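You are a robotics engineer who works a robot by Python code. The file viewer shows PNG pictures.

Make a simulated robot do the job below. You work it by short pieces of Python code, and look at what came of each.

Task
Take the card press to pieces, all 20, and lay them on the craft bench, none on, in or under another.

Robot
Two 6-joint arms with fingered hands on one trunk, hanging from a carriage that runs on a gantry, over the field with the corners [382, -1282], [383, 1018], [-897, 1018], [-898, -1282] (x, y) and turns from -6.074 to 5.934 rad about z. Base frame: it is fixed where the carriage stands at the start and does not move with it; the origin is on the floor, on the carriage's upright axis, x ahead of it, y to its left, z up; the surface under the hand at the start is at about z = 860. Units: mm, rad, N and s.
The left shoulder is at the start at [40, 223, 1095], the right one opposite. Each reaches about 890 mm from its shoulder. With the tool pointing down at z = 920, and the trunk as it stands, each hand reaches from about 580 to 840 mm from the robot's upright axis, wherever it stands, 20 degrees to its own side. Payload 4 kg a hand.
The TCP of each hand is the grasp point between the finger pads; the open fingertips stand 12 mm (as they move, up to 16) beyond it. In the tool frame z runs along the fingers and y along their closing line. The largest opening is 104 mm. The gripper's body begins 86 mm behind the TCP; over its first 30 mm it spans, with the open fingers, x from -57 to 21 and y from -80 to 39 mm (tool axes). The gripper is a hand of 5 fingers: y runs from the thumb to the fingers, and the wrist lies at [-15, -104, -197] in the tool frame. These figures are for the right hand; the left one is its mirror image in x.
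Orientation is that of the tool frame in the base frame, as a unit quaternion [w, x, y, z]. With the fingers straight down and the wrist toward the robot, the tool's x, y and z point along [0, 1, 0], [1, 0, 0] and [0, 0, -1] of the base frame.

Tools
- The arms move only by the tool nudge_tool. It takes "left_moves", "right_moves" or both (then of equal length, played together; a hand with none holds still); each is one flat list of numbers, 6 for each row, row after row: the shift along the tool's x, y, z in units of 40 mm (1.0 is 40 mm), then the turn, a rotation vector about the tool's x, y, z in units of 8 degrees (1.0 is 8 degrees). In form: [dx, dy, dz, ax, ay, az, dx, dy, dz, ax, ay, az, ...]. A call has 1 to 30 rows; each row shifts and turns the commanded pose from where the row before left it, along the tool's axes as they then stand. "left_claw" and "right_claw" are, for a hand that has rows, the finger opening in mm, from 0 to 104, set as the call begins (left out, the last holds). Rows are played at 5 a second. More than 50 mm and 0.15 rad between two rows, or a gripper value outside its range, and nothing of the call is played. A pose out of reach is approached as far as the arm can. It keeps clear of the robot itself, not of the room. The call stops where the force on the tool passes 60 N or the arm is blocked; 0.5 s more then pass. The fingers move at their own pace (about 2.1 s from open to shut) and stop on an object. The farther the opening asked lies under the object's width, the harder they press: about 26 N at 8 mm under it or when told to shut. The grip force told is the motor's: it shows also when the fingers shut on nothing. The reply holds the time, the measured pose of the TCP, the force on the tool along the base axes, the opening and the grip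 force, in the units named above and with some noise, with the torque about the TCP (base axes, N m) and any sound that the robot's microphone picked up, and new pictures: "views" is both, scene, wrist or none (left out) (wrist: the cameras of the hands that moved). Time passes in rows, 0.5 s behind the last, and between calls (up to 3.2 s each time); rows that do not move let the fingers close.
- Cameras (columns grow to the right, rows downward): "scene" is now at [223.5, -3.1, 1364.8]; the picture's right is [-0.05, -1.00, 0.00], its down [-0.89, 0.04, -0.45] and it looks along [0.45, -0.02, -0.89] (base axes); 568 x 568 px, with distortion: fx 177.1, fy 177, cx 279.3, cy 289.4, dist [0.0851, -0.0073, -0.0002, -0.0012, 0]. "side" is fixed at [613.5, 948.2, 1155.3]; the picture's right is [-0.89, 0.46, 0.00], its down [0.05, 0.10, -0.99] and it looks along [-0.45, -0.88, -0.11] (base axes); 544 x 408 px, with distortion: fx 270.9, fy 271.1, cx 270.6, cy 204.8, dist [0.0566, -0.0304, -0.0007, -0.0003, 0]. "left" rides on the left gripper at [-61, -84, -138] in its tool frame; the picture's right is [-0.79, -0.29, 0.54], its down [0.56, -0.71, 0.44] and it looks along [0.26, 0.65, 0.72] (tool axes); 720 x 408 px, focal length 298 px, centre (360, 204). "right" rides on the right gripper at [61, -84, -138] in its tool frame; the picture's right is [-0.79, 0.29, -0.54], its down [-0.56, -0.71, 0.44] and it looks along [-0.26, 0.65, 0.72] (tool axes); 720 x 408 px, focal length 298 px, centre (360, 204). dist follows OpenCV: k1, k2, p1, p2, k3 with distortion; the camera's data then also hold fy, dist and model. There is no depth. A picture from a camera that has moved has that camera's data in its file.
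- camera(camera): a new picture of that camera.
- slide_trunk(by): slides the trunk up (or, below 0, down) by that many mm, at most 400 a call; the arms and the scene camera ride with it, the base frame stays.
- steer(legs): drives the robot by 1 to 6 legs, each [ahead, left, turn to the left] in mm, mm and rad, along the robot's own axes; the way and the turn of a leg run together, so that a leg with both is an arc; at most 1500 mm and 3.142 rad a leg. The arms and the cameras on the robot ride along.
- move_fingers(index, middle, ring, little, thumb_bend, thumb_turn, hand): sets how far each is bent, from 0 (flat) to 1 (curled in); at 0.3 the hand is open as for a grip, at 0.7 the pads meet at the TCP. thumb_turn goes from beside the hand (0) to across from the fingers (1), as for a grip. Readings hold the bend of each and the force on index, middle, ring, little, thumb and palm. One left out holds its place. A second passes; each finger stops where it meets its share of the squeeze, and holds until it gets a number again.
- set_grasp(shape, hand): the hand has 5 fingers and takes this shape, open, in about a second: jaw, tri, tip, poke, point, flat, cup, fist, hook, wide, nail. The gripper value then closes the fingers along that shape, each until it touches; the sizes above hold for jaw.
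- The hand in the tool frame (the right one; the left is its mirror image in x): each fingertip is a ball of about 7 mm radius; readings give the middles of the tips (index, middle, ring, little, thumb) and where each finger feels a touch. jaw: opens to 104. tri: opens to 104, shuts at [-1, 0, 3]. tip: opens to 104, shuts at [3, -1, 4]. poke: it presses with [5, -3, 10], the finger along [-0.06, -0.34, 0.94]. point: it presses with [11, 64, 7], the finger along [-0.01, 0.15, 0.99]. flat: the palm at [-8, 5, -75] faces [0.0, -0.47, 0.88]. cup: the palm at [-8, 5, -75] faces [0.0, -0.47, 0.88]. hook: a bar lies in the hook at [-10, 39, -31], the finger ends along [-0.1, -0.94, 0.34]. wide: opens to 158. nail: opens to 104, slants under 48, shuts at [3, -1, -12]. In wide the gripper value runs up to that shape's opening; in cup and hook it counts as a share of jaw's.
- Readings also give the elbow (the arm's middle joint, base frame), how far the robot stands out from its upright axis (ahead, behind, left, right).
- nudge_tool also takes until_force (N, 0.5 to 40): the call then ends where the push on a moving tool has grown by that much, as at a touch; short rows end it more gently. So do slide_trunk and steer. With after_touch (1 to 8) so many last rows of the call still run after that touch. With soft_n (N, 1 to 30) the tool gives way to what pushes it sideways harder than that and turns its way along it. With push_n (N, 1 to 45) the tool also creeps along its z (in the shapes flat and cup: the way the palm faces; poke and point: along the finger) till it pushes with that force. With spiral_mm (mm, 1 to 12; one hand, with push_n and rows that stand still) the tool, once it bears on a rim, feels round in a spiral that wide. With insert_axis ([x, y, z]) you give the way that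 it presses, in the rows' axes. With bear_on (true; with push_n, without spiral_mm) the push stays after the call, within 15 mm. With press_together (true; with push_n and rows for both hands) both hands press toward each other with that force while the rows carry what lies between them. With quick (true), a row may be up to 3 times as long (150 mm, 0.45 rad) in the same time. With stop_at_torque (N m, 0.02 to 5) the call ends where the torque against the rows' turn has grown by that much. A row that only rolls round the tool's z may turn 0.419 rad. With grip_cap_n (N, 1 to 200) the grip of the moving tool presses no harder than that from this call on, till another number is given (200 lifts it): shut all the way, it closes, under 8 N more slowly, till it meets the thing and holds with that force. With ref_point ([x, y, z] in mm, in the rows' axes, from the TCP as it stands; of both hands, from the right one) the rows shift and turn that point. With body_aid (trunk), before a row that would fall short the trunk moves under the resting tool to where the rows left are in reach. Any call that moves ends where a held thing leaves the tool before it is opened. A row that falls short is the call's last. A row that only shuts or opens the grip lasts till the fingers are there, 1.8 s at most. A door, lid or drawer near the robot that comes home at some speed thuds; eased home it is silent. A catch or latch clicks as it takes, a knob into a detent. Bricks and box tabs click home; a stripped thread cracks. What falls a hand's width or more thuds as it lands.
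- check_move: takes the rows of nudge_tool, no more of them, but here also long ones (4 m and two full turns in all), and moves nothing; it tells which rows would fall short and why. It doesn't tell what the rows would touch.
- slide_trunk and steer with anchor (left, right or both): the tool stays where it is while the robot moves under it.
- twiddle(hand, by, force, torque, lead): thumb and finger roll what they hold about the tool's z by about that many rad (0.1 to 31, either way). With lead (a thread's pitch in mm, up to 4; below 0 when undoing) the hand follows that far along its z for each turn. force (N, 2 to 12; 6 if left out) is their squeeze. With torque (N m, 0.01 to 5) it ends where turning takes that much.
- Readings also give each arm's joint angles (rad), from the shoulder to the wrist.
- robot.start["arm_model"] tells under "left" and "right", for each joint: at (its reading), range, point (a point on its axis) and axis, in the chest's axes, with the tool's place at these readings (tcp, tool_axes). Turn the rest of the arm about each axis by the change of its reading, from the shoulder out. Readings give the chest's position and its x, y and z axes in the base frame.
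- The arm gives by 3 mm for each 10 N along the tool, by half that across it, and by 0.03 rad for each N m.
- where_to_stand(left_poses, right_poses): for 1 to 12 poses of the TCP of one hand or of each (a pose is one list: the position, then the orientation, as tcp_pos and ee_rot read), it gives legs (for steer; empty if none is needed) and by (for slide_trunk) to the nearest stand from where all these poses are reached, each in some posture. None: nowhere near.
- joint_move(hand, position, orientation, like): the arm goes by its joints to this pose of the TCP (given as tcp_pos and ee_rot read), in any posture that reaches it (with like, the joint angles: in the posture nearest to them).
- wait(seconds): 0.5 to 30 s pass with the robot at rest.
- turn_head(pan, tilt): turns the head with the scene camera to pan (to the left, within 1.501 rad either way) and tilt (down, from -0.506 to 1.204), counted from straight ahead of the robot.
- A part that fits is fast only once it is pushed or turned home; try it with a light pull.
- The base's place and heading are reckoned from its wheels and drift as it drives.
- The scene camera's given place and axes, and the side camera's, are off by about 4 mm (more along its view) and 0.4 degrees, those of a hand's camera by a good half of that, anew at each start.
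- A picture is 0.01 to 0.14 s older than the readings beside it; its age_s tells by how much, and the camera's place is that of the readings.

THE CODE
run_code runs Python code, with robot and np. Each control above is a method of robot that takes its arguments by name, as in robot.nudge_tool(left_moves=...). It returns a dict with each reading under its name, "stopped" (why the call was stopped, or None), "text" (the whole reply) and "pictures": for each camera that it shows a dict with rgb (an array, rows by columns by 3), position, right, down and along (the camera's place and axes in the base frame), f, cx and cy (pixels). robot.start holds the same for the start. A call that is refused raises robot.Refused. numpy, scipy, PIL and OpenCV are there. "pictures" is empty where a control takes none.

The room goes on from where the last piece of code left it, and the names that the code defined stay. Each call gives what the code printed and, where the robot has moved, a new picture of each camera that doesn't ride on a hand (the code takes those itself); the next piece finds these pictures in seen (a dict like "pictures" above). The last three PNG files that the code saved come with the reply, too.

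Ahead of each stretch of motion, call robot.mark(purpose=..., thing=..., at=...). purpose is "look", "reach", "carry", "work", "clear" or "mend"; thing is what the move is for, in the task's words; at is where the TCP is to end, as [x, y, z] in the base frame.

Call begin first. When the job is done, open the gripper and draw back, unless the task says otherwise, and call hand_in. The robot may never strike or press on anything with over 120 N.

Request:
begin()

```text
The code runs in /workdir/runs/start0.
time_s: 0.0
left_tcp_pos: [619.8, 51.1, 1288.8]
left_ee_rot: [0.001, 0.707, 0.707, -0.001]
left_ft_force: [-0.1, 0.6, -1.2]
left_wrist_torque: [-0.02, 0.03, 0.01]
left_width: 103.5
left_finger_force: 0.0
left_shape: jaw
left_bend: [0.3, 0.3, 0.3, 0.3, 0.3, 0.98]
left_finger forces: [0.2, 0.0, 0.0, 0.0, 0.0, 0.0]
left_fingertips: [[-10.6, 58.8, 3.4], [9.9, 58.9, 3.7], [31.5, 58.6, 0.2], [54.8, 55.7, -17.7], [-0.9, -58.8, 2.0]]
left_joint angles: [1.911, -0.37, 0.0, 0.689, -0.117, -1.972, 0.309]
left_elbow: [332.2, 97.3, 1232.3]
right_tcp_pos: [299.3, -336.4, 1101.9]
right_ee_rot: [0.0, 0.707, 0.707, 0.0]
right_ft_force: [0.2, 0.4, 0.2]
right_wrist_torque: [-0.03, -0.02, 0.0]
right_width: 103.7
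right_finger_force: 0.2
right_shape: jaw
right_bend: [0.3, 0.3, 0.3, 0.3, 0.3, 0.98]
right_finger forces: [0.0, 0.0, 0.0, 0.0, 0.1, 0.1]
right_fingertips: [[11.2, 57.6, 3.3], [-9.9, 58.5, 4.1], [-31.3, 59.4, -0.1], [-55.3, 55.4, -18.1], [-0.7, -59.3, 1.2]]
right_joint angles: [0.829, 1.667, 0.0, 2.232, -1.384, 1.658, -2.48]
right_elbow: [33.9, -563.9, 1140.0]
trunk travel left (down, up): [-428.0, 372.0]
robot x, y, heading: [0.3, -2.0, 0.0]
stands out: [696.0, 94.0, 295.0, 638.0]
chest position: [0.6, 0.9, 1095.0]
chest axes: [[1.0, 0.0, 0.0], [0.0, 1.0, 0.0], [0.0, 0.0, 1.0]]
head pan, tilt: [-0.049, 1.1]
at 0 s; pictures: scene, side
```

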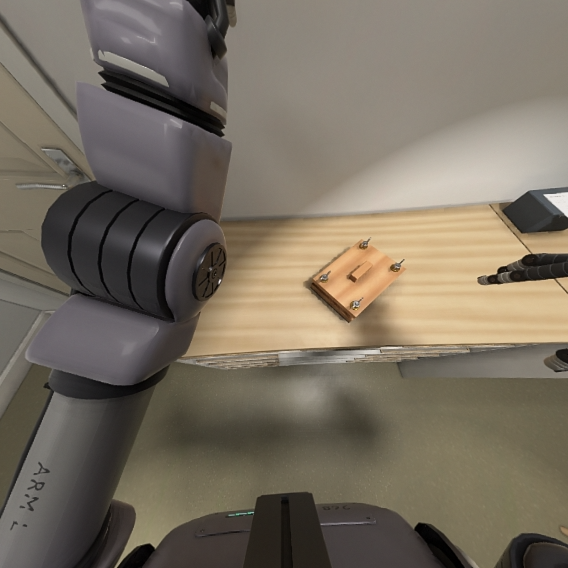

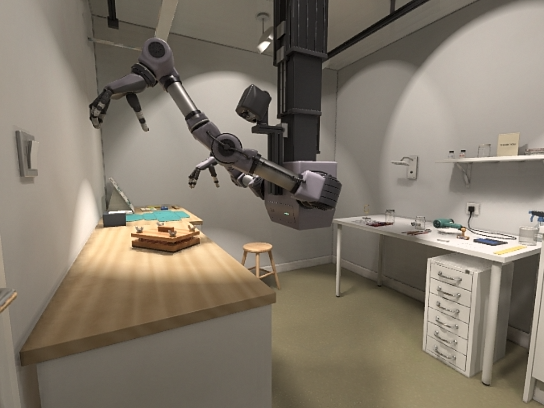

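```python
import numpy as np, cv2
from PIL import Image
print(robot.start.keys())
print(robot.start['arm_model'])
P={}
for c in ['scene','side','left','right']:
    r=robot.camera(camera=c)
    P[c]=r['pictures'][c]
    print(c,{k:v for k,v in P[c].items() if k!='rgb'})
def crop(p,x0,y0,x1,y1,s,name):
    im=p['rgb'][y0:y1,x0:x1]
    Image.fromarray(cv2.resize(im,None,fx=s,fy=s,interpolation=cv2.INTER_CUBIC)).save(name)
crop(P['scene'],290,220,420,335,8,'a.png')
crop(P['side'],115,205,215,265,10,'b.png')
Image.fromarray(np.vstack([P['left']['rgb'],P['right']['rgb']])).save('c.png')
```

```text
dict_keys(['stopped', 'text', 'time_s', 'left_tcp_pos', 'left_ee_rot', 'left_ft_force', 'left_wrist_torque', 'left_width', 'left_finger_force', 'left_shape', 'left_bend', 'left_finger forces', 'left_fingertips', 'left_joint angles', 'left_elbow', 'right_tcp_pos', 'right_ee_rot', 'right_ft_force', 'right_wrist_torque', 'right_width', 'right_finger_force', 'right_shape', 'right_bend', 'right_finger forces', 'right_fingertips', 'right_joint angles', 'right_elbow', 'trunk travel left (down, up)', 'robot x, y, heading', 'stands out', 'chest position', 'chest axes', 'head pan, tilt', 'pictures', 'arm_model'])
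{'left': {'at': [1.91183, -0.36914, 0.0, 0.68888, -0.11729, -1.97205, 0.30857], 'range': [[-1.15192, 2.96706], [-0.40143, 2.56563], [0.0, 0.0], [0.03491, 2.51327], [-2.86234, 2.86234], [-2.00713, 2.00713], [-3.00197, 3.00197]], 'point': [[40.0, 152.4, 0.0], [40.0, 223.0, 0.0], [130.7, 185.7, 32.2], [332.3, 98.8, 135.9], [403.1, 64.3, 202.9], [516.1, 65.5, 390.7], [549.2, 65.4, 346.8]], 'axis': [[0.0, -1.0, 0.0], [-0.3345, 0.0, 0.9424], [0.0, 0.0, 0.0], [-0.3401, -0.9326, -0.1207], [-0.4658, 0.2786, -0.8399], [-0.2422, -0.9531, -0.1818], [-0.6016, 0.0005, 0.7988]], 'slides': [False, False, False, False, False, False, False], 'tcp': [620.5, 50.3, 193.4], 'tool_axes': [[-0.0005, 1.0, -0.001], [1.0, 0.0005, -0.0003], [-0.0003, -0.001, -1.0]]}, 'right': {'at': [0.82921, 1.66592, 0.0, 2.23228, -1.38352, 1.65736, -2.48064], 'range': [[-1.15192, 2.96706], [-0.40143, 2.56563], [0.0, 0.0], [0.03491, 2.51327], [-2.86234, 2.86234], [-2.00713, 2.00713], [-3.00197, 3.00197]], 'point': [[40.0, -152.3, 0.0], [40.0, -223.0, 0.0], [32.8, -325.8, 6.6], [36.3, -565.6, 44.4], [104.1, -528.9, 113.3], [194.5, -351.1, 204.1], [227.6, -351.1, 160.2]], 'axis': [[0.0, -1.0, 0.0], [-0.6754, 0.0, -0.7374], [0.0, 0.0, 0.0], [-0.7341, 0.0951, 0.6724], [0.576, 0.6115, 0.5424], [-0.49, 0.7895, -0.3696], [0.602, -0.0002, -0.7985]], 'slides': [False, False, False, False, False, False, False], 'tcp': [299.0, -336.1, 6.9], 'tool_axes': [[0.0001, 1.0, -0.0001], [1.0, -0.0001, 0.0003], [0.0003, -0.0001, -1.0]]}}
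scene {'position': array([ 223.5,   -3.1, 1364.8]), 'right': array([-0.0484, -0.9988,  0.    ]), 'down': array([-0.8903,  0.0432, -0.4533]), 'along': array([ 0.4528, -0.022 , -0.8914]), 'f': 177.1, 'cx': 279.3, 'cy': 289.4, 'fy': 177.0, 'dist': array([ 0.0851, -0.0073, -0.0002, -0.0012,  0.    ]), 'model': 'radial', 'age_s': 0.072}
side {'position': array([ 613.5,  948.2, 1155.3]), 'right': array([-0.8896,  0.4568,  0.    ]), 'down': array([ 0.0513,  0.0998, -0.9937]), 'along': array([-0.4539, -0.8839, -0.1122]), 'f': 270.9, 'cx': 270.6, 'cy': 204.8, 'fy': 271.1, 'dist': array([ 0.0566, -0.0304, -0.0007, -0.0003,  0.    ]), 'model': 'radial', 'age_s': 0.084}
left {'position': array([ 536.2,  -10.3, 1426.5]), 'right': array([-0.2895, -0.7879, -0.5435]), 'down': array([-0.7063,  0.5591, -0.4342]), 'along': array([ 0.6459,  0.2582, -0.7183]), 'f': 297.9, 'cx': 360.0, 'cy': 204.0, 'age_s': 0.083}
right {'position': array([ 215.1, -274.9, 1240.7]), 'right': array([ 0.2879, -0.7884,  0.5436]), 'down': array([-0.7062, -0.5582, -0.4354]), 'along': array([ 0.6468, -0.2585, -0.7175]), 'f': 297.9, 'cx': 360.0, 'cy': 204.0, 'age_s': 0.088}
at 0 s; pictures: a.png, b.png, c.png
```

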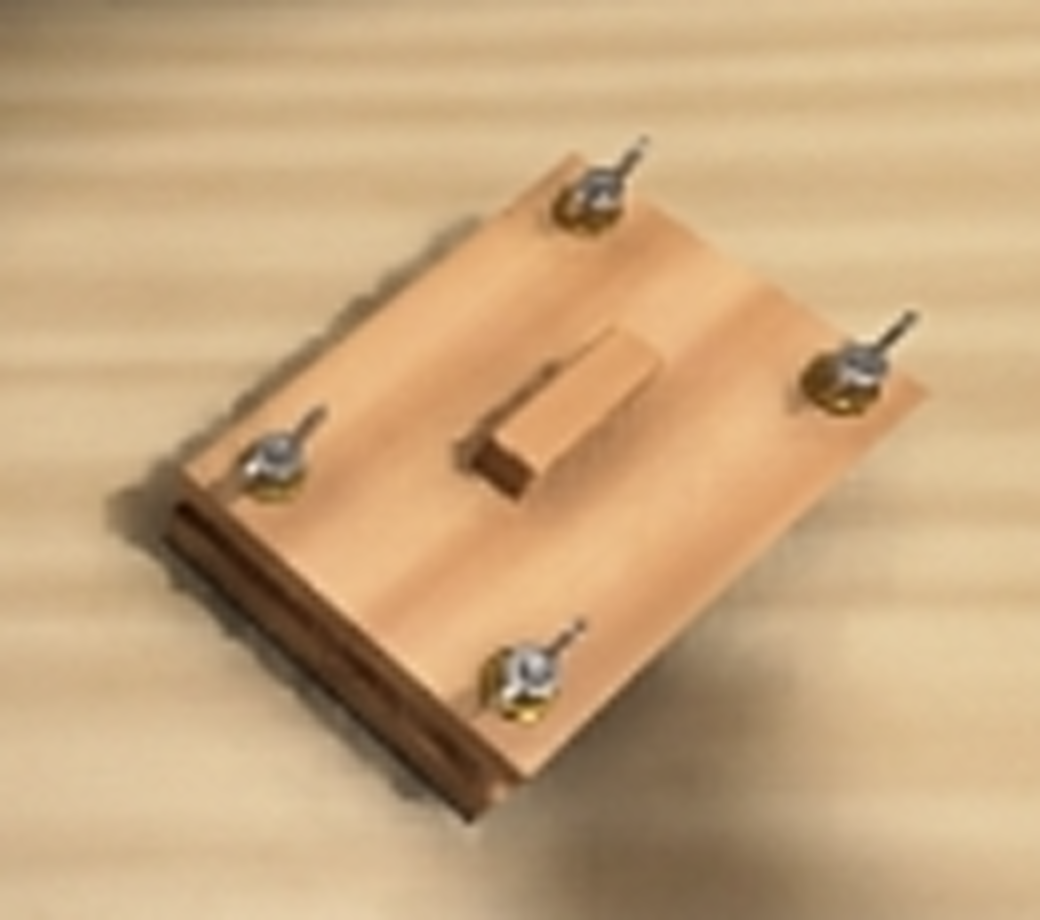

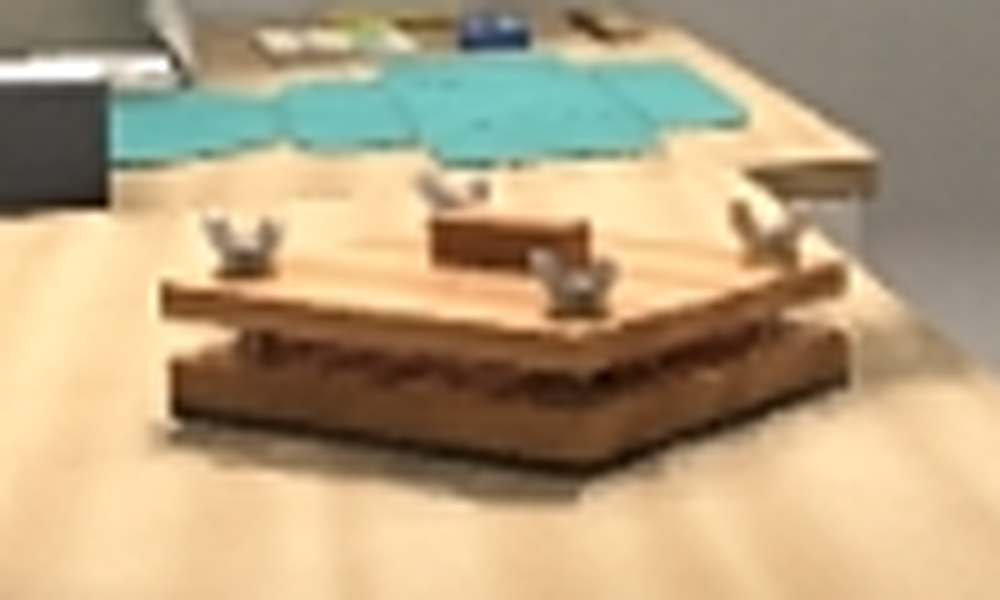

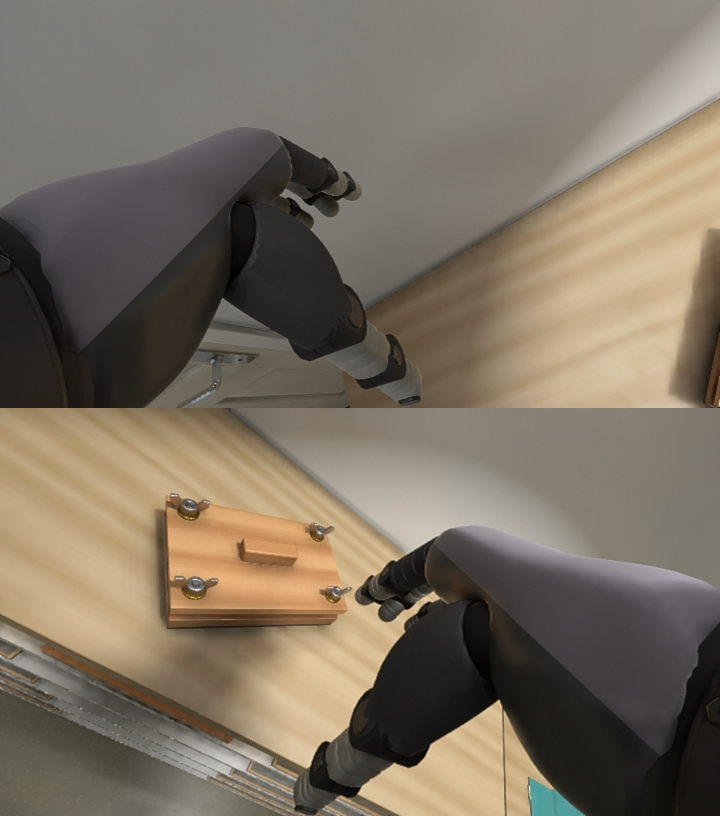

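```python
crop(P['right'],150,70,370,235,6,'a.png')
# average a few frames for noise
def avg(c,n=6):
    ps=[robot.camera(camera=c)['pictures'][c] for i in range(n)]
    p=dict(ps[0]); p['rgb']=np.mean([q['rgb'].astype(float) for q in ps],0).round().astype(np.uint8)
    for k in ['position','right','down','along']: p[k]=np.mean([q[k] for q in ps],0)
    return p
P={c:avg(c) for c in ['scene','side','right']}
crop(P['right'],150,70,370,235,6,'a.png')
crop(P['side'],120,210,210,260,14,'b.png')
crop(P['scene'],100,150,568,400,3,'c.png')
```

```text
at 0 s; pictures: a.png, b.png, c.png
```

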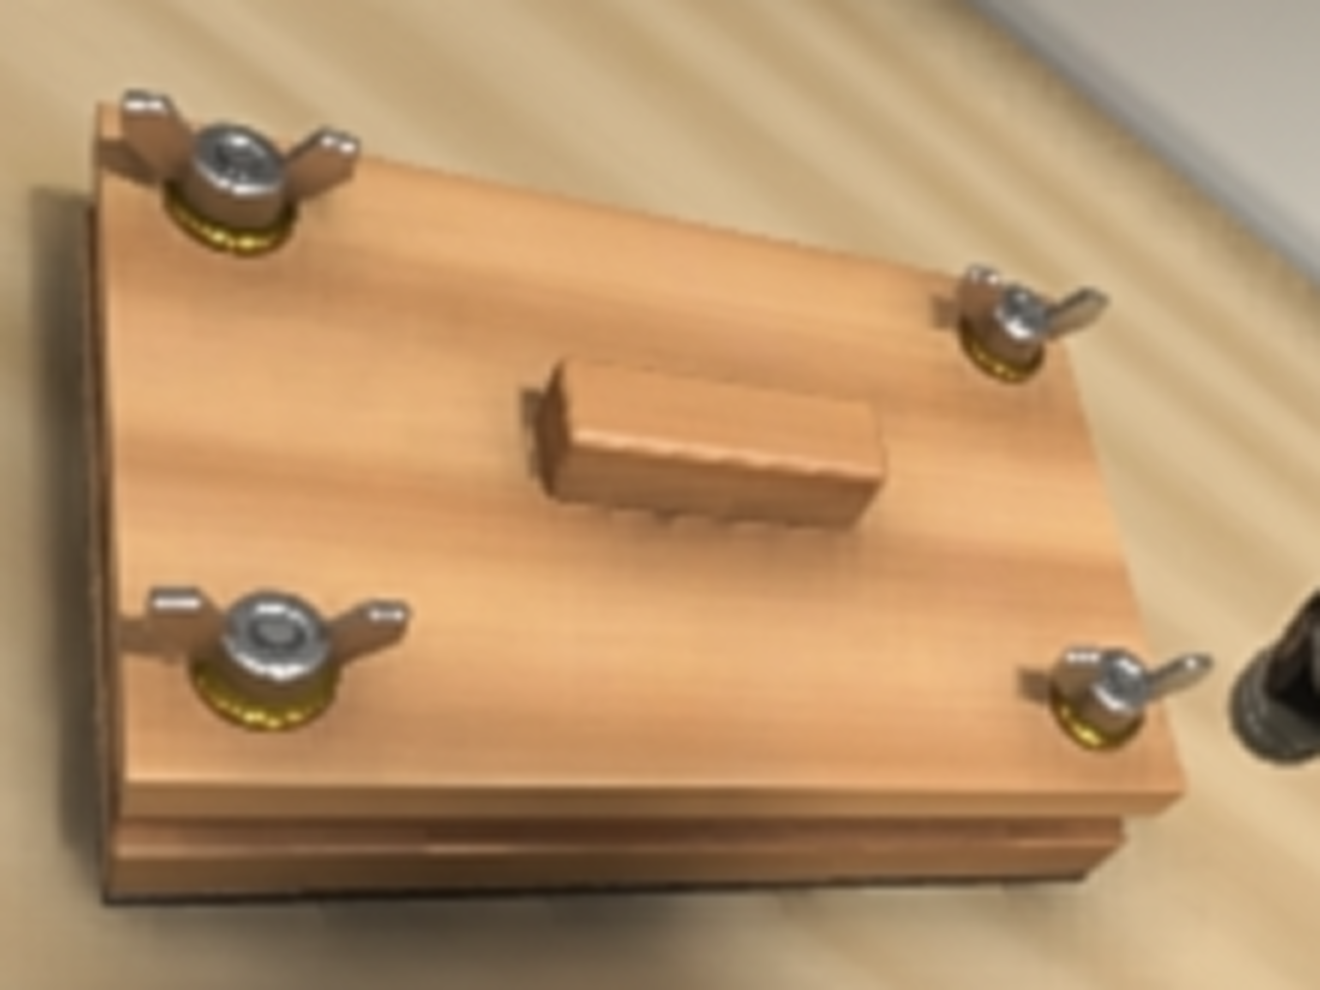

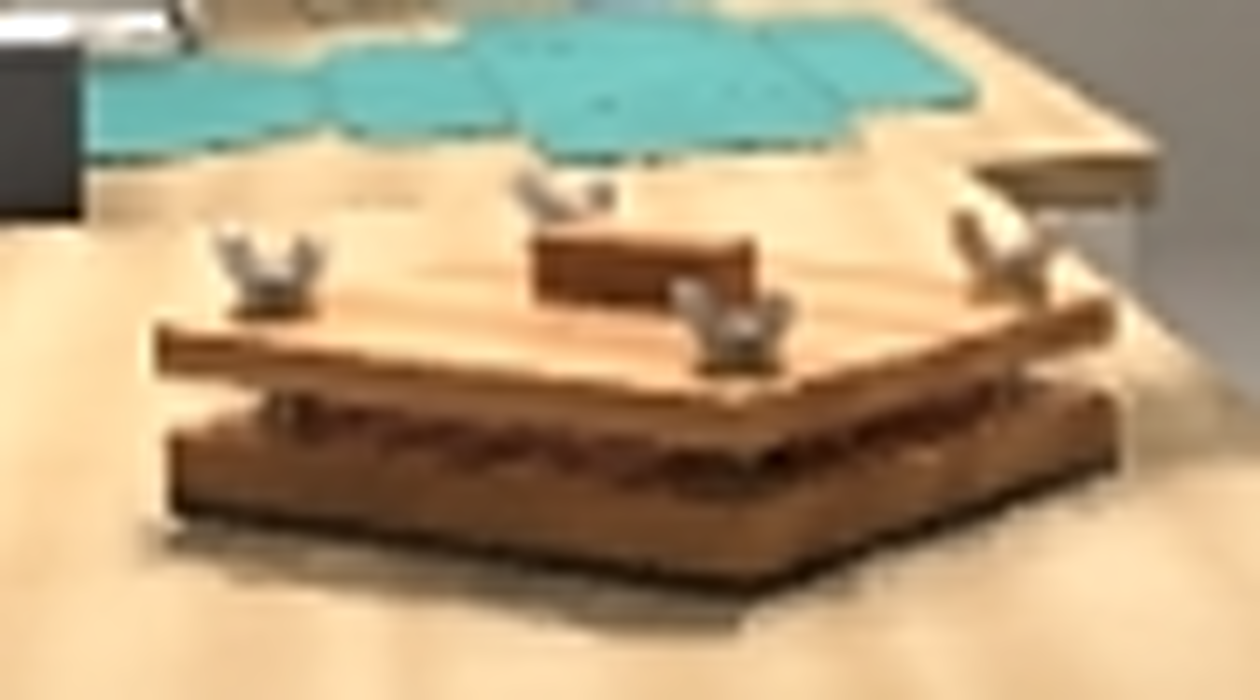

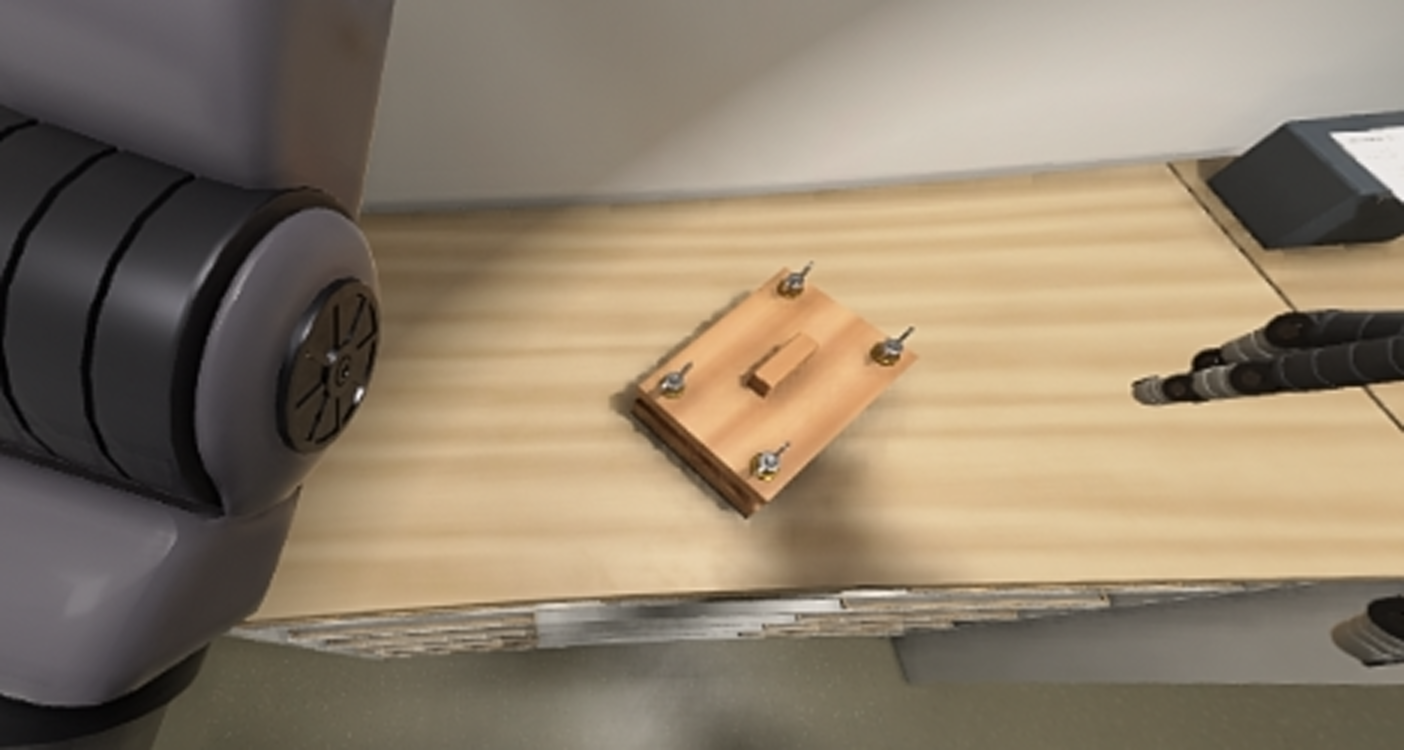

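```python
from scipy.spatial.transform import Rotation as Rot
from scipy.optimize import least_squares
np.set_printoptions(precision=1,suppress=True,linewidth=150)
def ray(p,u,v):
    fy=p.get('fy',p['f'])
    if 'dist' in p and p['dist'] is not None:
        K=np.array([[p['f'],0,p['cx']],[0,fy,p['cy']],[0,0,1]])
        x,y=cv2.undistortPointsIter(np.array([[[u,v]]],float),K,np.array(p['dist'],float),None,None,(3,100,1e-9))[0,0]
    else: x,y=(u-p['cx'])/p['f'],(v-p['cy'])/fy
    d=x*p['right']+y*p['down']+p['along']
    return np.array(p['position'],float),d/np.linalg.norm(d)
def proj(p,X):
    X=np.atleast_2d(np.array(X,float))-p['position']
    x=X@p['right']/(X@p['along']); y=X@p['down']/(X@p['along'])
    if 'dist' in p and p['dist'] is not None:
        k1,k2,p1,p2,k3=p['dist']; r2=x*x+y*y; g=1+k1*r2+k2*r2**2+k3*r2**3
        x,y=x*g+2*p1*x*y+p2*(r2+2*x*x), y*g+p1*(r2+2*y*y)+2*p2*x*y
    return np.c_[p['f']*x+p['cx'],p.get('fy',p['f'])*y+p['cy']]
def onz(p,u,v,z):
    o,d=ray(p,u,v); return o+d*(z-o[2])/d[2]
def tri(obs):
    A=np.zeros((3,3));b=np.zeros(3)
    rs=[ray(*o) for o in obs]
    for o,d in rs:
        M=np.eye(3)-np.outer(d,d);A+=M;b+=M@o
    X=np.linalg.solve(A,b)
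    return X,np.array([np.linalg.norm(np.cross(X-o,d)) for o,d in rs])
def uc(x0,y0,s): return lambda u,v:(x0+(u+.5)/s-.5,y0+(v+.5)/s-.5)
S=uc(290,220,8);R=uc(150,70,6);D=uc(120,210,14)
pts={'nutA(left)':[(275,460),(237,155),(738,320)],
'nutB(far)':[(602,188),(1022,313),(275,270)],
'nutC(right)':[(862,365),(1122,678),(565,200)],
'nutD(near)':[(532,670),(274,632),(1005,252)],
'cA':[(180,468),(98,103),(745,398)],
'cB':[(575,152),None,(155,328)],
'cC':[(930,390),(1183,790),None],
'cD':[(528,778),(126,780),(1115,298)],
'h1':[(490,435),(563,358),(752,242)],
'h2':[(612,327),(872,403),(532,237)],
'h3':[(663,357),(884,474),None],
'h4':[(540,473),(572,436),None],
'baseA_bot':[(165,540),None,(755,585)],
'baseD_bot':[(470,822),(105,900),(1118,465)],
'baseC_bot':[None,(1085,877),None],
}
for k,(a,b,c) in pts.items():
    ob=[]
    if a: ob.append((P['scene'],*S(*a)))
    if b: ob.append((P['right'],*R(*b)))
    if c: ob.append((P['side'],*D(*c)))
    if len(ob)>1: print(k,*tri(ob), tri(ob[:2])[0])
C=uc(100,150,3)
for uv in [(230,628),(700,592),(1400,578),(365,215),(800,187),(1168,163),(1400,425),(1265,247),(1208,180)]:
    print(uv,onz(P['scene'],*C(*uv),860))
for uv in [(20,352),(275,290),(100,228),(205,222)]:
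    print(uv,onz(P['side'],*uv,860))
```

```text
nutA(left) [ 476.8 -138.2  933.4] [3.4 3.5 2.7] [ 470.  -138.4  941.5]
nutB(far) [ 586.7 -278.   933.2] [5.1 4.5 1.7] [ 577.4 -275.3  942.5]
nutC(right) [ 501.7 -344.9  934.8] [4.6 4.6 2.3] [ 492.4 -339.6  945.3]
nutD(near) [ 392.6 -205.9  933.3] [4.3 4.6 3.1] [ 386.4 -204.6  944.1]
cA [ 480.9 -107.9  918.8] [3.3 3.6 1.6] [ 475.9 -108.7  925.7]
cB [ 620.2 -287.7  917.2] [1.6 1.6] [ 620.2 -287.7  917.2]
cC [ 488.1 -368.2  932. ] [3.9 3.9] [ 488.1 -368.2  932. ]
cD [ 361.7 -202.5  917.5] [4.6 4.7 3.1] [ 356.1 -201.2  930.1]
h1 [ 469.9 -207.9  945.2] [4.9 1.6 5.4] [ 469.2 -208.   950.5]
h2 [ 519.4 -262.2  939.8] [4.3 3.6 1.9] [ 511.5 -259.8  949.3]
h3 [ 495.1 -271.1  951.7] [3.2 3.2] [ 495.1 -271.1  951.7]
h4 [ 452.3 -219.6  952.8] [2.2 2.2] [ 452.3 -219.6  952.8]
baseA_bot [ 480.8 -113.9  865. ] [0.2 0.2] [ 480.8 -113.9  865. ]
baseD_bot [ 362.3 -202.4  865.4] [4.3 4.5 2.8] [ 357.1 -201.2  878.7]
(230, 628) [291.3 259.5 860. ]
(700, 592) [ 298.  -152.4  860. ]
(1400, 578) [ 298.8 -717.6  860. ]
(365, 215) [786.3 194.1 860. ]
(800, 187) [ 805.8 -375.7  860. ]
(1168, 163) [ 800.1 -818.   860. ]
(1400, 425) [ 434.8 -817.1  860. ]
(1265, 247) [ 656.9 -841.4  860. ]
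(1208, 180) [ 766.1 -844.3  860. ]
(20, 352) [787.  373.9 860. ]
(275, 290) [297.8 358.2 860. ]
(100, 228) [ 765.4 -796.4  860. ]
(205, 222) [ 215.4 -718.   860. ]
at 0 s; pictures: none, as the robot has not moved
```

```python
AM=robot.start['arm_model']
def fk(side,q,pts=False):
    m=AM[side]; Rm=np.eye(3); t=np.zeros(3); out=[]
    for i in range(7):
        a=np.array(m['axis'][i],float); p=np.array(m['point'][i],float)
        out.append(Rm@p+t)
        if np.linalg.norm(a)<.5: continue
        Ri=Rot.from_rotvec(a/np.linalg.norm(a)*(q[i]-m['at'][i])).as_matrix()
        t=t+Rm@(p-Ri@p); Rm=Rm@Ri
    T=Rm@np.array(m['tcp'])+t; O=Rm@np.array(m['tool_axes']).T
    return (T,O,out) if pts else (T,O)
IDX=[0,1,3,4,5,6]
def ik(side,p,O,q0):
    rg=np.array(AM[side]['range'])[IDX]
    def f(x):
        q=np.zeros(7);q[IDX]=x;T,Ot=fk(side,q)
        return np.r_[T-p,200*Rot.from_matrix(Ot@O.T).as_rotvec()]
    x0=np.clip(np.array(q0)[IDX],rg[:,0]+1e-3,rg[:,1]-1e-3)
    s=least_squares(f,x0,bounds=(rg[:,0],rg[:,1]),max_nfev=60)
    q=np.zeros(7);q[IDX]=s.x
    return q,np.linalg.norm(s.fun),min((s.x-rg[:,0]).min(),(rg[:,1]-s.x).min())
R0=np.array([[0,1,0],[1,0,0],[0,0,-1.]]).T
def Od(yaw,pitch=0,roll=0):
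    return Rot.from_euler('z',yaw,degrees=True).as_matrix()@R0@Rot.from_euler('xy',[pitch,roll],degrees=True).as_matrix()
import time
t0=time.time()
q0=np.array(robot.start['right_joint angles'])
np.set_printoptions(precision=2)
for cz in [1095,1250,1400]:
  for yaw in [0,38]:
    print('chest',cz,'yaw',yaw)
    for x in [300,400,500,600,700]:
        s=''
        for y in [200,100,0,-100,-200,-300,-400,-500]:
            q,e,m=ik('right',np.array([x,y,925-cz]),Od(yaw),q0)
            s+=(' %5.2f'%m if e<1 else '   -- ')
        print(x,s)
print(time.time()-t0)
```

```text
chest 1095 yaw 0
300    --    --    --    --    --    --    --    -- 
400    --    --    --    --    --   0.21   --    -- 
500    --    --    --    --    --   0.12  0.08   -- 
600    --    --    --    --    --    --    --    -- 
700    --    --    --    --    --    --    --    -- 
chest 1095 yaw 38
300    --    --    --    --    --    --    --    -- 
400    --    --    --    --    --    --    --    -- 
500    --    --    --    --    --    --    --    -- 
600    --    --    --    --    --    --    --    -- 
700    --    --    --    --    --    --    --    -- 
chest 1250 yaw 0
300    --    --    --    --    --    --    --    -- 
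400    --    --    --    --   0.04  0.25   --    -- 
500    --    --    --    --    --   0.09  0.04   -- 
600    --    --    --    --    --    --    --    -- 
700    --    --    --    --    --    --    --    -- 
chest 1250 yaw 38
300    --    --    --    --    --    --    --    -- 
400    --    --    --    --    --   0.29   --    -- 
500    --    --    --    --    --    --   0.11  0.07
600    --    --    --    --    --    --    --    -- 
700    --    --    --    --    --    --    --    -- 
chest 1400 yaw 0
300    --    --    --    --    --   0.07  0.01   -- 
400    --    --    --    --    --   0.15  0.13   -- 
500    --    --    --    --    --    --    --    -- 
600    --    --    --    --    --    --    --    -- 
700    --    --    --    --    --    --    --    -- 
chest 1400 yaw 38
300    --    --    --    --    --    --    --    -- 
400    --    --    --    --    --    --    --    -- 
500    --    --    --    --    --    --    --    -- 
600    --    --    --    --    --    --    --    -- 
700    --    --    --    --    --    --    --    -- 
19.058842182159424
at 0 s; pictures: none, as the robot has not moved
```

```python
def rodr(a,th):
    K=np.array([[0,-a[2],a[1]],[a[2],0,-a[0]],[-a[1],a[0],0]]); return np.eye(3)+np.sin(th)*K+(1-np.cos(th))*K@K
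MD={}
for s in AM:
    m=AM[s]; ax=np.array(m['axis'],float)[IDX]; ax/=np.linalg.norm(ax,axis=1)[:,None]
    U,_,Vt=np.linalg.svd(np.array(m['tool_axes']).T)
    MD[s]=dict(ax=ax,pt=np.array(m['point'],float)[IDX],at=np.array(m['at'])[IDX],rg=np.array(m['range'])[IDX],tcp=np.array(m['tcp'],float),O=U@Vt,
      K=np.array([[[0,-a[2],a[1]],[a[2],0,-a[0]],[-a[1],a[0],0]] for a in ax]))
def fkb(side,Q):
    m=MD[side];n=len(Q);Rm=np.tile(np.eye(3),(n,1,1));t=np.zeros((n,3));A=[];Pp=[]
    for i in range(6):
        A.append(Rm@m['ax'][i]);Pp.append(Rm@m['pt'][i]+t)
        th=(Q[:,i]-m['at'][i])[:,None,None];K=m['K'][i]
        Ri=np.eye(3)+np.sin(th)*K+(1-np.cos(th))*(K@K)
        t=t+np.einsum('nij,nj->ni',Rm,m['pt'][i]-Ri@m['pt'][i]);Rm=Rm@Ri
    T=Rm@m['tcp']+t;O=Rm@m['O'];A=np.stack(A,1);Pp=np.stack(Pp,1)
    J=np.concatenate([np.cross(A,T[:,None]-Pp),200*A],2).transpose(0,2,1)
    return T,O,J,Pp
def ikb(side,p,O,Q,it=40):
    Q=np.array(Q,float).copy();rg=MD[side]['rg']
    for k in range(it):
        T,Ot,J,_=fkb(side,Q)
        e=np.concatenate([p-T,200*Rot.from_matrix(O@Ot.transpose(0,2,1)).as_rotvec()],1)
        lam=(20 if k<it*.6 else 2)**2
        dq=np.linalg.solve(J.transpose(0,2,1)@J+lam*np.eye(6),(J.transpose(0,2,1)@e[:,:,None]))[:,:,0]
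        dq*=np.minimum(1,.4/(np.abs(dq).max(1)+1e-9))[:,None]
        Q=np.clip(Q+dq,rg[:,0],rg[:,1])
    T,Ot,J,_=fkb(side,Q)
    e=np.linalg.norm(np.concatenate([p-T,200*Rot.from_matrix(O@Ot.transpose(0,2,1)).as_rotvec()],1),axis=1)
    mg=np.minimum(Q-rg[:,0],rg[:,1]-Q).min(1)
    return Q,e,mg,np.linalg.svd(J,compute_uv=False)[:,-1]
rng=np.random.default_rng(0)
def allik(side,p,O,n=60):
    rg=MD[side]['rg'];Q=rng.uniform(rg[:,0],rg[:,1],(n,6))
    Q,e,mg,sv=ikb(side,np.array(p,float),O,Q,60)
    out=[]
    for q,ee,m,s in zip(Q,e,mg,sv):
        if ee<.5 and not any(np.abs(q-o[0]).max()<.05 for o in out): out.append((q,m,s))
    return out
for cz in [1095,1250,1400]:
  for yaw in [0,38]:
    for p in [(490,-240),(600,-240),(700,-240),(400,-240),(500,0),(650,0),(400,-450)]:
        print(cz,yaw,p,[(list(q.round(2)),round(m,2),round(s)) for q,m,s in allik('right',[*p,925-cz],Od(yaw))].__repr__().replace('np.float64',''))
```

```text
1095 0 (490, -240) []
1095 0 (600, -240) [([(0.8), (-0.1), (1.78), (-0.1), (-1.93), (-0.02)], (0.07), 89)]
1095 0 (700, -240) [([(1.0), (-0.07), (1.3), (-0.06), (-1.66), (0.02)], (0.33), 108)]
1095 0 (400, -240) []
1095 0 (500, 0) []
1095 0 (650, 0) []
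1095 0 (400, -450) []
1095 38 (490, -240) [([(-0.52), (2.45), (2.06), (-0.07), (0.14), (2.07)], (0.12), 26), ([(-0.49), (2.5), (2.22), (0.77), (0.01), (1.28)], (0.07), 14), ([(0.65), (0.57), (1.89), (-2.14), (1.86), (2.9)], (0.1), 82)]
1095 38 (600, -240) [([(0.84), (0.11), (1.74), (0.54), (-2.0), (-0.35)], (0.01), 85), ([(0.86), (0.38), (1.48), (-2.38), (1.8), (2.64)], (0.2), 107)]
1095 38 (700, -240) [([(1.11), (0.28), (0.95), (-2.54), (1.6), (2.42)], (0.33), 80), ([(1.09), (0.07), (1.18), (0.45), (-1.74), (-0.52)], (0.27), 86)]
1095 38 (400, -240) [([(-0.3), (2.24), (2.2), (-1.07), (0.3), (2.99)], (0.01), 40)]
1095 38 (500, 0) []
1095 38 (650, 0) []
1095 38 (400, -450) []
1250 0 (490, -240) [([(0.24), (-0.15), (2.12), (-0.14), (-1.72), (-0.08)], (0.25), 73), ([(0.24), (0.43), (2.07), (-2.75), (1.63), (-2.94)], (0.06), 78)]
1250 0 (600, -240) [([(0.5), (-0.09), (1.71), (-0.09), (-1.56), (-0.01)], (0.31), 101)]
1250 0 (700, -240) [([(0.77), (-0.06), (1.22), (-0.07), (-1.34), (0.02)], (0.34), 108)]
1250 0 (400, -240) [([(0.03), (0.63), (2.34), (-2.64), (1.62), (-2.71)], (0.17), 59), ([(0.04), (-0.22), (2.41), (-0.19), (-1.79), (-0.17)], (0.1), 54), ([(-0.96), (2.45), (2.44), (-0.03), (-0.9), (2.47)], (0.07), 68)]
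1250 0 (500, 0) []
1250 0 (650, 0) []
1250 0 (400, -450) []
1250 38 (490, -240) [([(0.29), (0.54), (1.83), (-2.24), (1.51), (2.7)], (0.3), 89), ([(0.28), (0.17), (2.11), (0.56), (-1.79), (-0.37)], (0.21), 67)]
1250 38 (600, -240) [([(0.56), (0.1), (1.66), (0.48), (-1.68), (-0.51)], (0.33), 101), ([(0.58), (0.36), (1.41), (-2.4), (1.49), (2.49)], (0.47), 109)]
1250 38 (700, -240) [([(0.88), (0.07), (1.09), (0.45), (-1.45), (-0.64)], (0.47), 81), ([(0.9), (0.26), (0.84), (-2.5), (1.32), (2.28)], (0.37), 72)]
1250 38 (400, -240) [([(0.04), (0.79), (2.12), (-2.11), (1.35), (2.91)], (0.1), 63), ([(0.02), (0.3), (2.43), (0.65), (-1.78), (-0.23)], (0.09), 43), ([(-0.89), (2.23), (2.21), (-0.46), (-0.28), (2.12)], (0.26), 17)]
1250 38 (500, 0) []
1250 38 (650, 0) []
1250 38 (400, -450) []
1400 0 (490, -240) [([(0.04), (-0.1), (1.84), (-0.09), (-1.23), (-0.03)], (0.3), 96)]
1400 0 (600, -240) [([(0.35), (-0.07), (1.43), (-0.08), (-1.13), (0.01)], (0.33), 101)]
1400 0 (700, -240) [([(0.7), (-0.05), (0.84), (-0.07), (-0.9), (0.05)], (0.35), 77)]
1400 0 (400, -240) [([(-0.22), (-0.14), (2.1), (-0.1), (-1.23), (-0.08)], (0.26), 85), ([(-0.22), (0.42), (2.06), (-2.85), (1.17), (-2.93)], (0.02), 85)]
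1400 0 (500, 0) []
1400 0 (650, 0) [([(0.59), (-0.28), (1.02), (2.81), (0.99), (-2.97)], (0.03), 86)]
1400 0 (400, -450) [([(-0.38), (0.79), (1.95), (0.51), (-0.85), (0.35)], (0.57), 73), ([(-0.35), (1.07), (1.66), (-2.18), (0.62), (-3.0)], (0.0), 46)]
1400 38 (490, -240) [([(0.11), (0.12), (1.82), (0.49), (-1.39), (-0.6)], (0.52), 94), ([(0.12), (0.41), (1.56), (-2.32), (1.18), (2.41)], (0.54), 90)]
1400 38 (600, -240) [([(0.46), (0.29), (1.1), (-2.39), (1.14), (2.24)], (0.47), 86), ([(0.44), (0.08), (1.36), (0.48), (-1.3), (-0.69)], (0.48), 104)]
1400 38 (700, -240) [([(0.9), (0.06), (0.57), (0.52), (-1.01), (-0.88)], (0.46), 30), ([(1.02), (0.21), (0.08), (-2.31), (0.81), (1.83)], (0.05), 4)]
1400 38 (400, -240) [([(-0.16), (0.16), (2.1), (0.51), (-1.38), (-0.54)], (0.41), 77), ([(-0.15), (0.54), (1.83), (-2.26), (1.1), (2.54)], (0.46), 81)]
1400 38 (500, 0) []
1400 38 (650, 0) [([(0.68), (-0.15), (0.79), (-2.86), (0.95), (2.44)], (0.0), 67), ([(0.68), (-0.37), (0.86), (0.02), (-0.99), (-0.52)], (0.03), 76)]
1400 38 (400, -450) [([(-0.28), (0.96), (1.82), (1.28), (-0.88), (-0.61)], (0.7), 65), ([(-0.22), (0.96), (1.39), (-1.53), (0.88), (2.01)], (0.94), 69)]
at 0 s; pictures: none, as the robot has not moved
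```

```python
def yawrange(side,p,qs=None):
    sg=1 if side=='right' else -1
    y0=30*sg
    Q,e,mg,sv=ikb(side,np.array(p,float),Od(y0),[[0.1,0.2,1.8,0.5*sg,-1.3,-.5*sg]],40)
    if e[0]>.5: return None
    res=[]
    for d in (-10,10):
        q=Q;y=y0
        while abs(y)<260:
            q2,e,mg,sv=ikb(side,np.array(p,float),Od(y+d),q,12)
            if e[0]>.5 or mg[0]<.06 or sv[0]<25: break
            q=q2;y+=d
        res.append(y)
    return res
for cz in [1300,1380,1450]:
    print('chest',cz,'  y=',[0,-100,-200,-300,-400,-500,-600])
    for x in [200,300,400,500,600,700]:
        print(x,' '.join('%12s'%yawrange('right',[x,y,925-cz]) for y in [0,-100,-200,-300,-400,-500,-600]))
crop(P['side'],0,0,300,260,4,'a.png')
```

```text
chest 1300   y= [0, -100, -200, -300, -400, -500, -600]
200         None         None         None         None         None         None         None
300         None         None         None         None         None         None         None
400         None         None     [10, 70]   [-90, 100]         None         None         None
500         None         None      [0, 80]    [-90, 80]    [-90, 90]   [-100, 80]   [-140, 50]
600         None    [30, 120]   [-40, 100]  [-120, 100]   [-130, 80]   [-120, 50]         None
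700     [30, 30]      [0, 60]    [-70, 60]    [-70, 50]    [-70, 30]         None         None
chest 1380   y= [0, -100, -200, -300, -400, -500, -600]
200         None         None         None     [30, 30]         None         None         None
300         None         None     [20, 90]  [-110, 110]         None         None         None
400         None         None     [10, 90]  [-110, 100]  [-100, 100]  [-110, 100]   [-130, 80]
500         None    [30, 100]    [-20, 90]  [-110, 100]  [-120, 100]   [-160, 80]   [-130, 40]
600         None    [20, 100]  [-110, 100]   [-110, 90]   [-110, 60]   [-100, 40]         None
700     [30, 30]    [-30, 40]    [-50, 40]    [-60, 30]         None         None         None
chest 1450   y= [0, -100, -200, -300, -400, -500, -600]
200         None         None    [10, 110]  [-130, 130]     [30, 30]         None    [30, 260]
300         None         None    [10, 100]  [-120, 110]  [-120, 120]  [-120, 120]    [20, 120]
400         None         None   [-10, 100]  [-120, 110]  [-120, 110]  [-140, 120]   [-160, 50]
500         None    [30, 150]   [-40, 130]  [-160, 140]  [-150, 100]   [-130, 60]     [30, 30]
600         None     [10, 80]    [-90, 80]    [-90, 70]    [-90, 50]         None         None
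700         None         None         None         None         None         None         None
at 0 s; pictures: a.png
```

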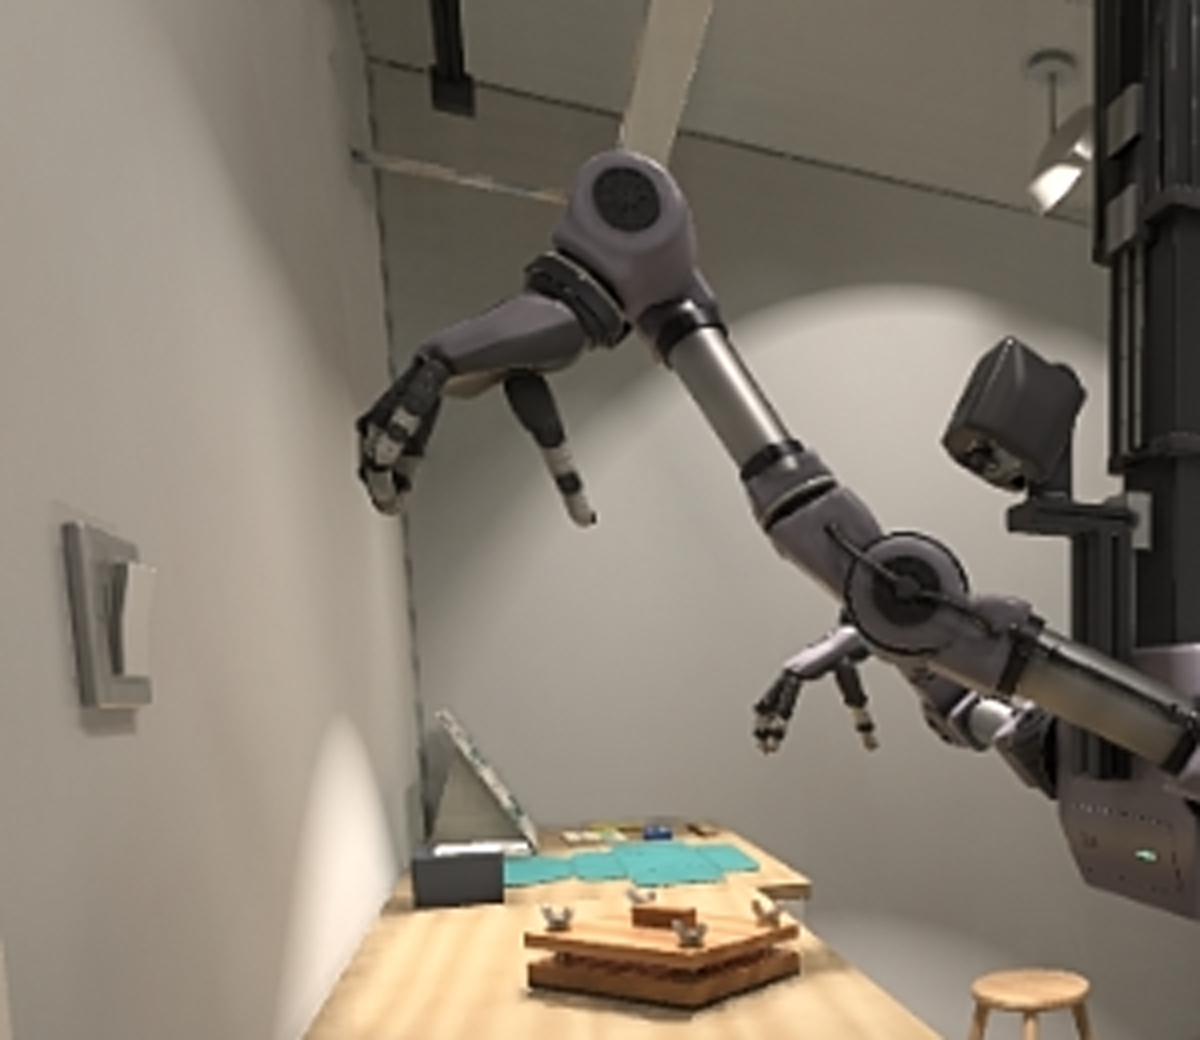

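```python
robot.mark(purpose='reach',thing='wing nut of the card press',at=[393,-206,1010])
r=robot.slide_trunk(by=285); print(r['stopped'])
r=robot.steer(legs=[[15,210,0]]); print(r['text'])
LAST=r
def quat(O):
    q=Rot.from_matrix(O).as_quat(); return [float(q[3]),*map(float,q[:3])]
def mat(q): return Rot.from_quat([q[1],q[2],q[3],q[0]]).as_matrix()
P1={c:avg(c) for c in ['scene','right']}
Image.fromarray(P1['right']['rgb']).save('a.png')
```

```text
None
time_s: 5.9
left_tcp_pos: [635.6, 256.5, 1572.2]
left_ee_rot: [0.0, 0.708, 0.706, 0.0]
left_ft_force: [-0.6, 0.1, -0.6]
left_wrist_torque: [-0.01, 0.01, 0.03]
left_width: 103.5
left_finger_force: 0.0
left_shape: jaw
left_bend: [0.3, 0.3, 0.3, 0.3, 0.3, 0.98]
left_finger forces: [0.0, 0.0, 0.0, 0.0, 0.0, 0.0]
left_fingertips: [[-10.6, 58.8, 3.4], [9.9, 58.9, 3.7], [31.5, 58.6, 0.2], [54.8, 55.7, -17.7], [-0.9, -58.8, 2.0]]
left_joint angles: [1.913, -0.368, 0.0, 0.688, -0.117, -1.972, 0.309]
left_elbow: [344.9, 303.3, 1514.8]
right_tcp_pos: [312.0, -130.0, 1385.8]
right_ee_rot: [0.0, 0.708, 0.706, 0.0]
right_ft_force: [0.0, 0.1, 0.6]
right_wrist_torque: [0.03, 0.03, 0.01]
right_width: 103.8
right_finger_force: 0.0
right_shape: jaw
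right_bend: [0.3, 0.3, 0.3, 0.3, 0.3, 0.98]
right_finger forces: [0.0, 0.1, 0.1, 0.0, 0.0, 0.1]
right_fingertips: [[11.2, 57.6, 3.3], [-9.9, 58.5, 4.1], [-31.3, 59.4, -0.1], [-55.3, 55.4, -18.1], [-0.7, -59.3, 1.2]]
right_joint angles: [0.827, 1.672, 0.0, 2.232, -1.381, 1.651, -2.482]
right_elbow: [51.4, -356.7, 1423.9]
trunk travel left (down, up): [-712.0, 88.0]
robot x, y, heading: [13.5, 210.3, -0.001]
stands out: [696.0, 94.0, 295.0, 638.0]
chest position: [14.6, 208.7, 1379.5]
chest axes: [[1.0, -0.003, 0.0], [0.003, 1.0, 0.0001], [0.0, -0.0001, 1.0]]
head pan, tilt: [-0.049, 1.1]
at 6 s; pictures: scene, side, a.png
```

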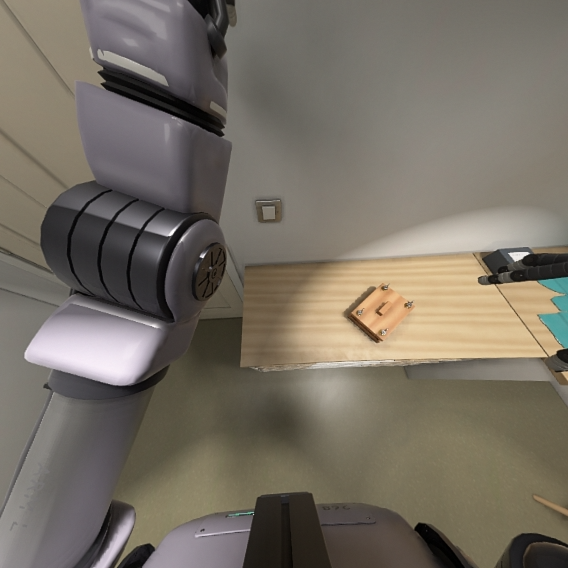

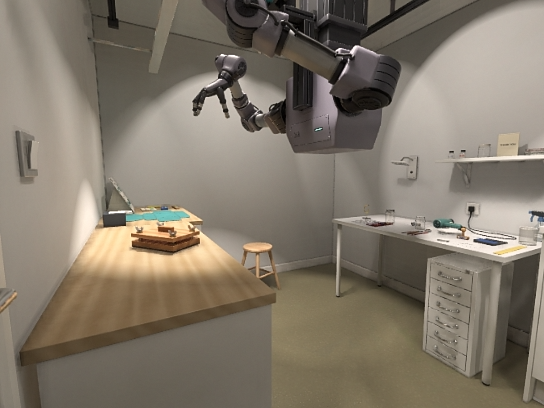

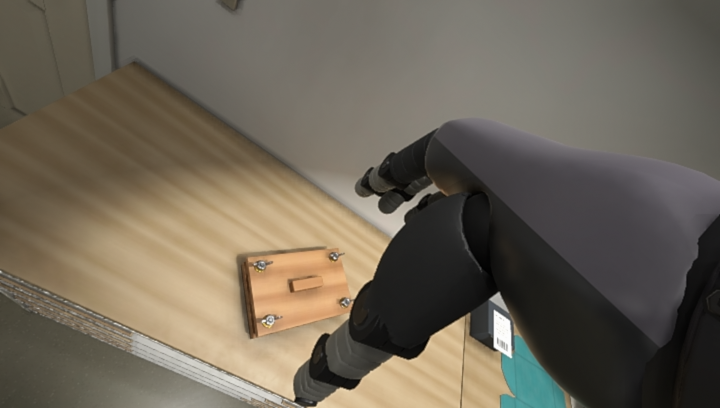

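```python
def chest(r=None):
    r=r or LAST
    return np.array(r['chest position'],float),np.array(r['chest axes'],float).T
def toC(p,O,r=None):
    c,A=chest(r); return A.T@(np.array(p,float)-c),A.T@O
def q6(r=None,side='right'): return np.array((r or LAST)[side+'_joint angles'])[IDX]
tgt=np.array([393,-206,1040.]);Ot=Od(38)
Q,e,mg,sv=ikb('right',*toC(tgt,Ot),[[0.1,0.2,1.8,0.5,-1.3,-.5]])
print(Q,e,mg,sv)
c,A=chest()
qs=q6()+np.linspace(0,1,11)[:,None]*(Q[0]-q6())
T,O,J,Pp=fkb('right',qs)
for t,o,pp in zip(T,O,Pp): print((A@t+c).round(),o[:,2].round(2),(A@pp[4]+c).round(),(A@pp[2]+c).round())
QA=Q[0]
```

```text
[[-0.57  1.68  2.24  1.46 -0.39 -0.14]] [77.62] [0.27] [14.98]
[ 313. -128. 1387.] [ 0. -0. -1.] [ 208. -143. 1584.] [  48. -357. 1425.]
[ 294.  -49. 1386.] [-0.18  0.41 -0.9 ] [ 227. -146. 1576.] [  54. -357. 1426.]
[ 281.   12. 1417.] [-0.34  0.75 -0.57] [ 249. -152. 1566.] [  60. -357. 1425.]
[ 294.   45. 1468.] [-0.33  0.94 -0.11] [ 276. -161. 1551.] [  67. -357. 1424.]
[ 341.   47. 1511.] [-0.1   0.94  0.33] [ 305. -173. 1529.] [  73. -357. 1422.]
[ 416.   20. 1521.] [0.31 0.77 0.56] [ 334. -187. 1497.] [  78. -357. 1419.]
[ 494.  -24. 1478.] [0.73 0.5  0.47] [ 358. -200. 1455.] [  84. -357. 1415.]
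[ 547.  -72. 1385.] [0.97 0.22 0.08] [ 374. -213. 1404.] [  88. -357. 1410.]
[ 552. -112. 1260.] [ 0.9   0.04 -0.44] [ 379. -224. 1346.] [  92. -357. 1405.]
[ 501. -135. 1134.] [ 0.52 -0.01 -0.85] [ 370. -233. 1286.] [  96. -357. 1400.]
[ 404. -136. 1036.] [-0.03  0.08 -1.  ] [ 347. -238. 1227.] [  98. -357. 1394.]
at 6 s; pictures: none, as the robot has not moved
```

```python
NUT={'A':np.array([476.8,-138.2]),'B':np.array([586.7,-278.]),'C':np.array([501.7,-344.9]),'D':np.array([392.6,-205.9])}
for k,n in NUT.items():
  for z in [930,980,1030]:
    print(k,z,[(list(q.round(2)),round(m,2),round(s)) for q,m,s in allik('right',*toC([*n,z],Od(38)))].__repr__().replace('np.float64',''))
```

```text
A 930 [([(0.01), (0.54), (1.89), (0.87), (-1.28), (-0.5)], (0.62), 82), ([(0.04), (0.72), (1.52), (-1.98), (1.1), (2.34)], (0.67), 83)]
A 980 [([(0.03), (0.62), (2.0), (0.92), (-1.34), (-0.38)], (0.51), 72), ([(0.06), (0.8), (1.63), (-1.94), (1.16), (2.45)], (0.55), 82), ([(-1.07), (2.51), (2.01), (2.17), (0.4), (-0.3)], (0.06), 41), ([(-1.11), (2.49), (1.63), (-1.92), (-0.37), (-2.46)], (0.04), 38)]
A 1030 [([(-0.93), (2.46), (1.73), (-2.17), (-0.28), (-2.21)], (0.1), 38), ([(0.07), (0.72), (2.09), (0.99), (-1.39), (-0.27)], (0.42), 61), ([(-0.89), (2.44), (2.08), (2.22), (0.25), (-0.36)], (0.13), 33), ([(0.11), (0.88), (1.71), (-1.89), (1.21), (2.55)], (0.45), 73)]
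B 930 [([(0.61), (0.66), (0.62), (-1.96), (1.2), (1.75)], (0.58), 53), ([(0.55), (0.58), (1.06), (1.01), (-1.3), (-0.98)], (0.7), 61)]
B 980 [([(0.6), (0.71), (0.78), (-1.96), (1.28), (1.89)], (0.72), 64), ([(0.54), (0.63), (1.21), (1.04), (-1.39), (-0.87)], (0.62), 68)]
B 1030 [([(0.56), (0.67), (1.32), (1.06), (-1.47), (-0.77)], (0.53), 71), ([(0.61), (0.76), (0.89), (-1.96), (1.37), (1.99)], (0.64), 69)]
C 930 [([(0.28), (0.83), (1.23), (1.32), (-1.24), (-1.0)], (0.77), 60), ([(0.35), (0.85), (0.76), (-1.68), (1.21), (1.69)], (0.72), 57)]
C 980 [([(0.25), (0.93), (1.36), (1.38), (-1.26), (-0.88)], (0.74), 59), ([(0.32), (0.93), (0.9), (-1.65), (1.26), (1.82)], (0.75), 60)]
C 1030 [([(-1.1), (2.27), (1.13), (-2.72), (-0.75), (-1.8)], (0.06), 54), ([(0.33), (1.0), (1.0), (-1.62), (1.31), (1.92)], (0.7), 58), ([(0.25), (1.02), (1.45), (1.45), (-1.29), (-0.79)], (0.72), 54), ([(-1.07), (2.01), (1.3), (0.32), (0.64), (1.15)], (0.08), 54)]
D 930 [([(-1.09), (2.1), (2.01), (2.06), (0.27), (-0.59)], (0.06), 28), ([(-0.36), (1.07), (1.6), (-1.53), (0.76), (2.19)], (0.79), 56), ([(-0.43), (1.07), (2.01), (1.18), (-0.77), (-0.39)], (0.5), 50)]
D 980 [([(-0.52), (1.35), (1.72), (-1.31), (0.58), (2.24)], (0.63), 21), ([(-0.81), (1.61), (1.77), (-0.79), (0.28), (1.9)], (0.34), 14)]
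D 1030 []
at 6 s; pictures: none, as the robot has not moved
```

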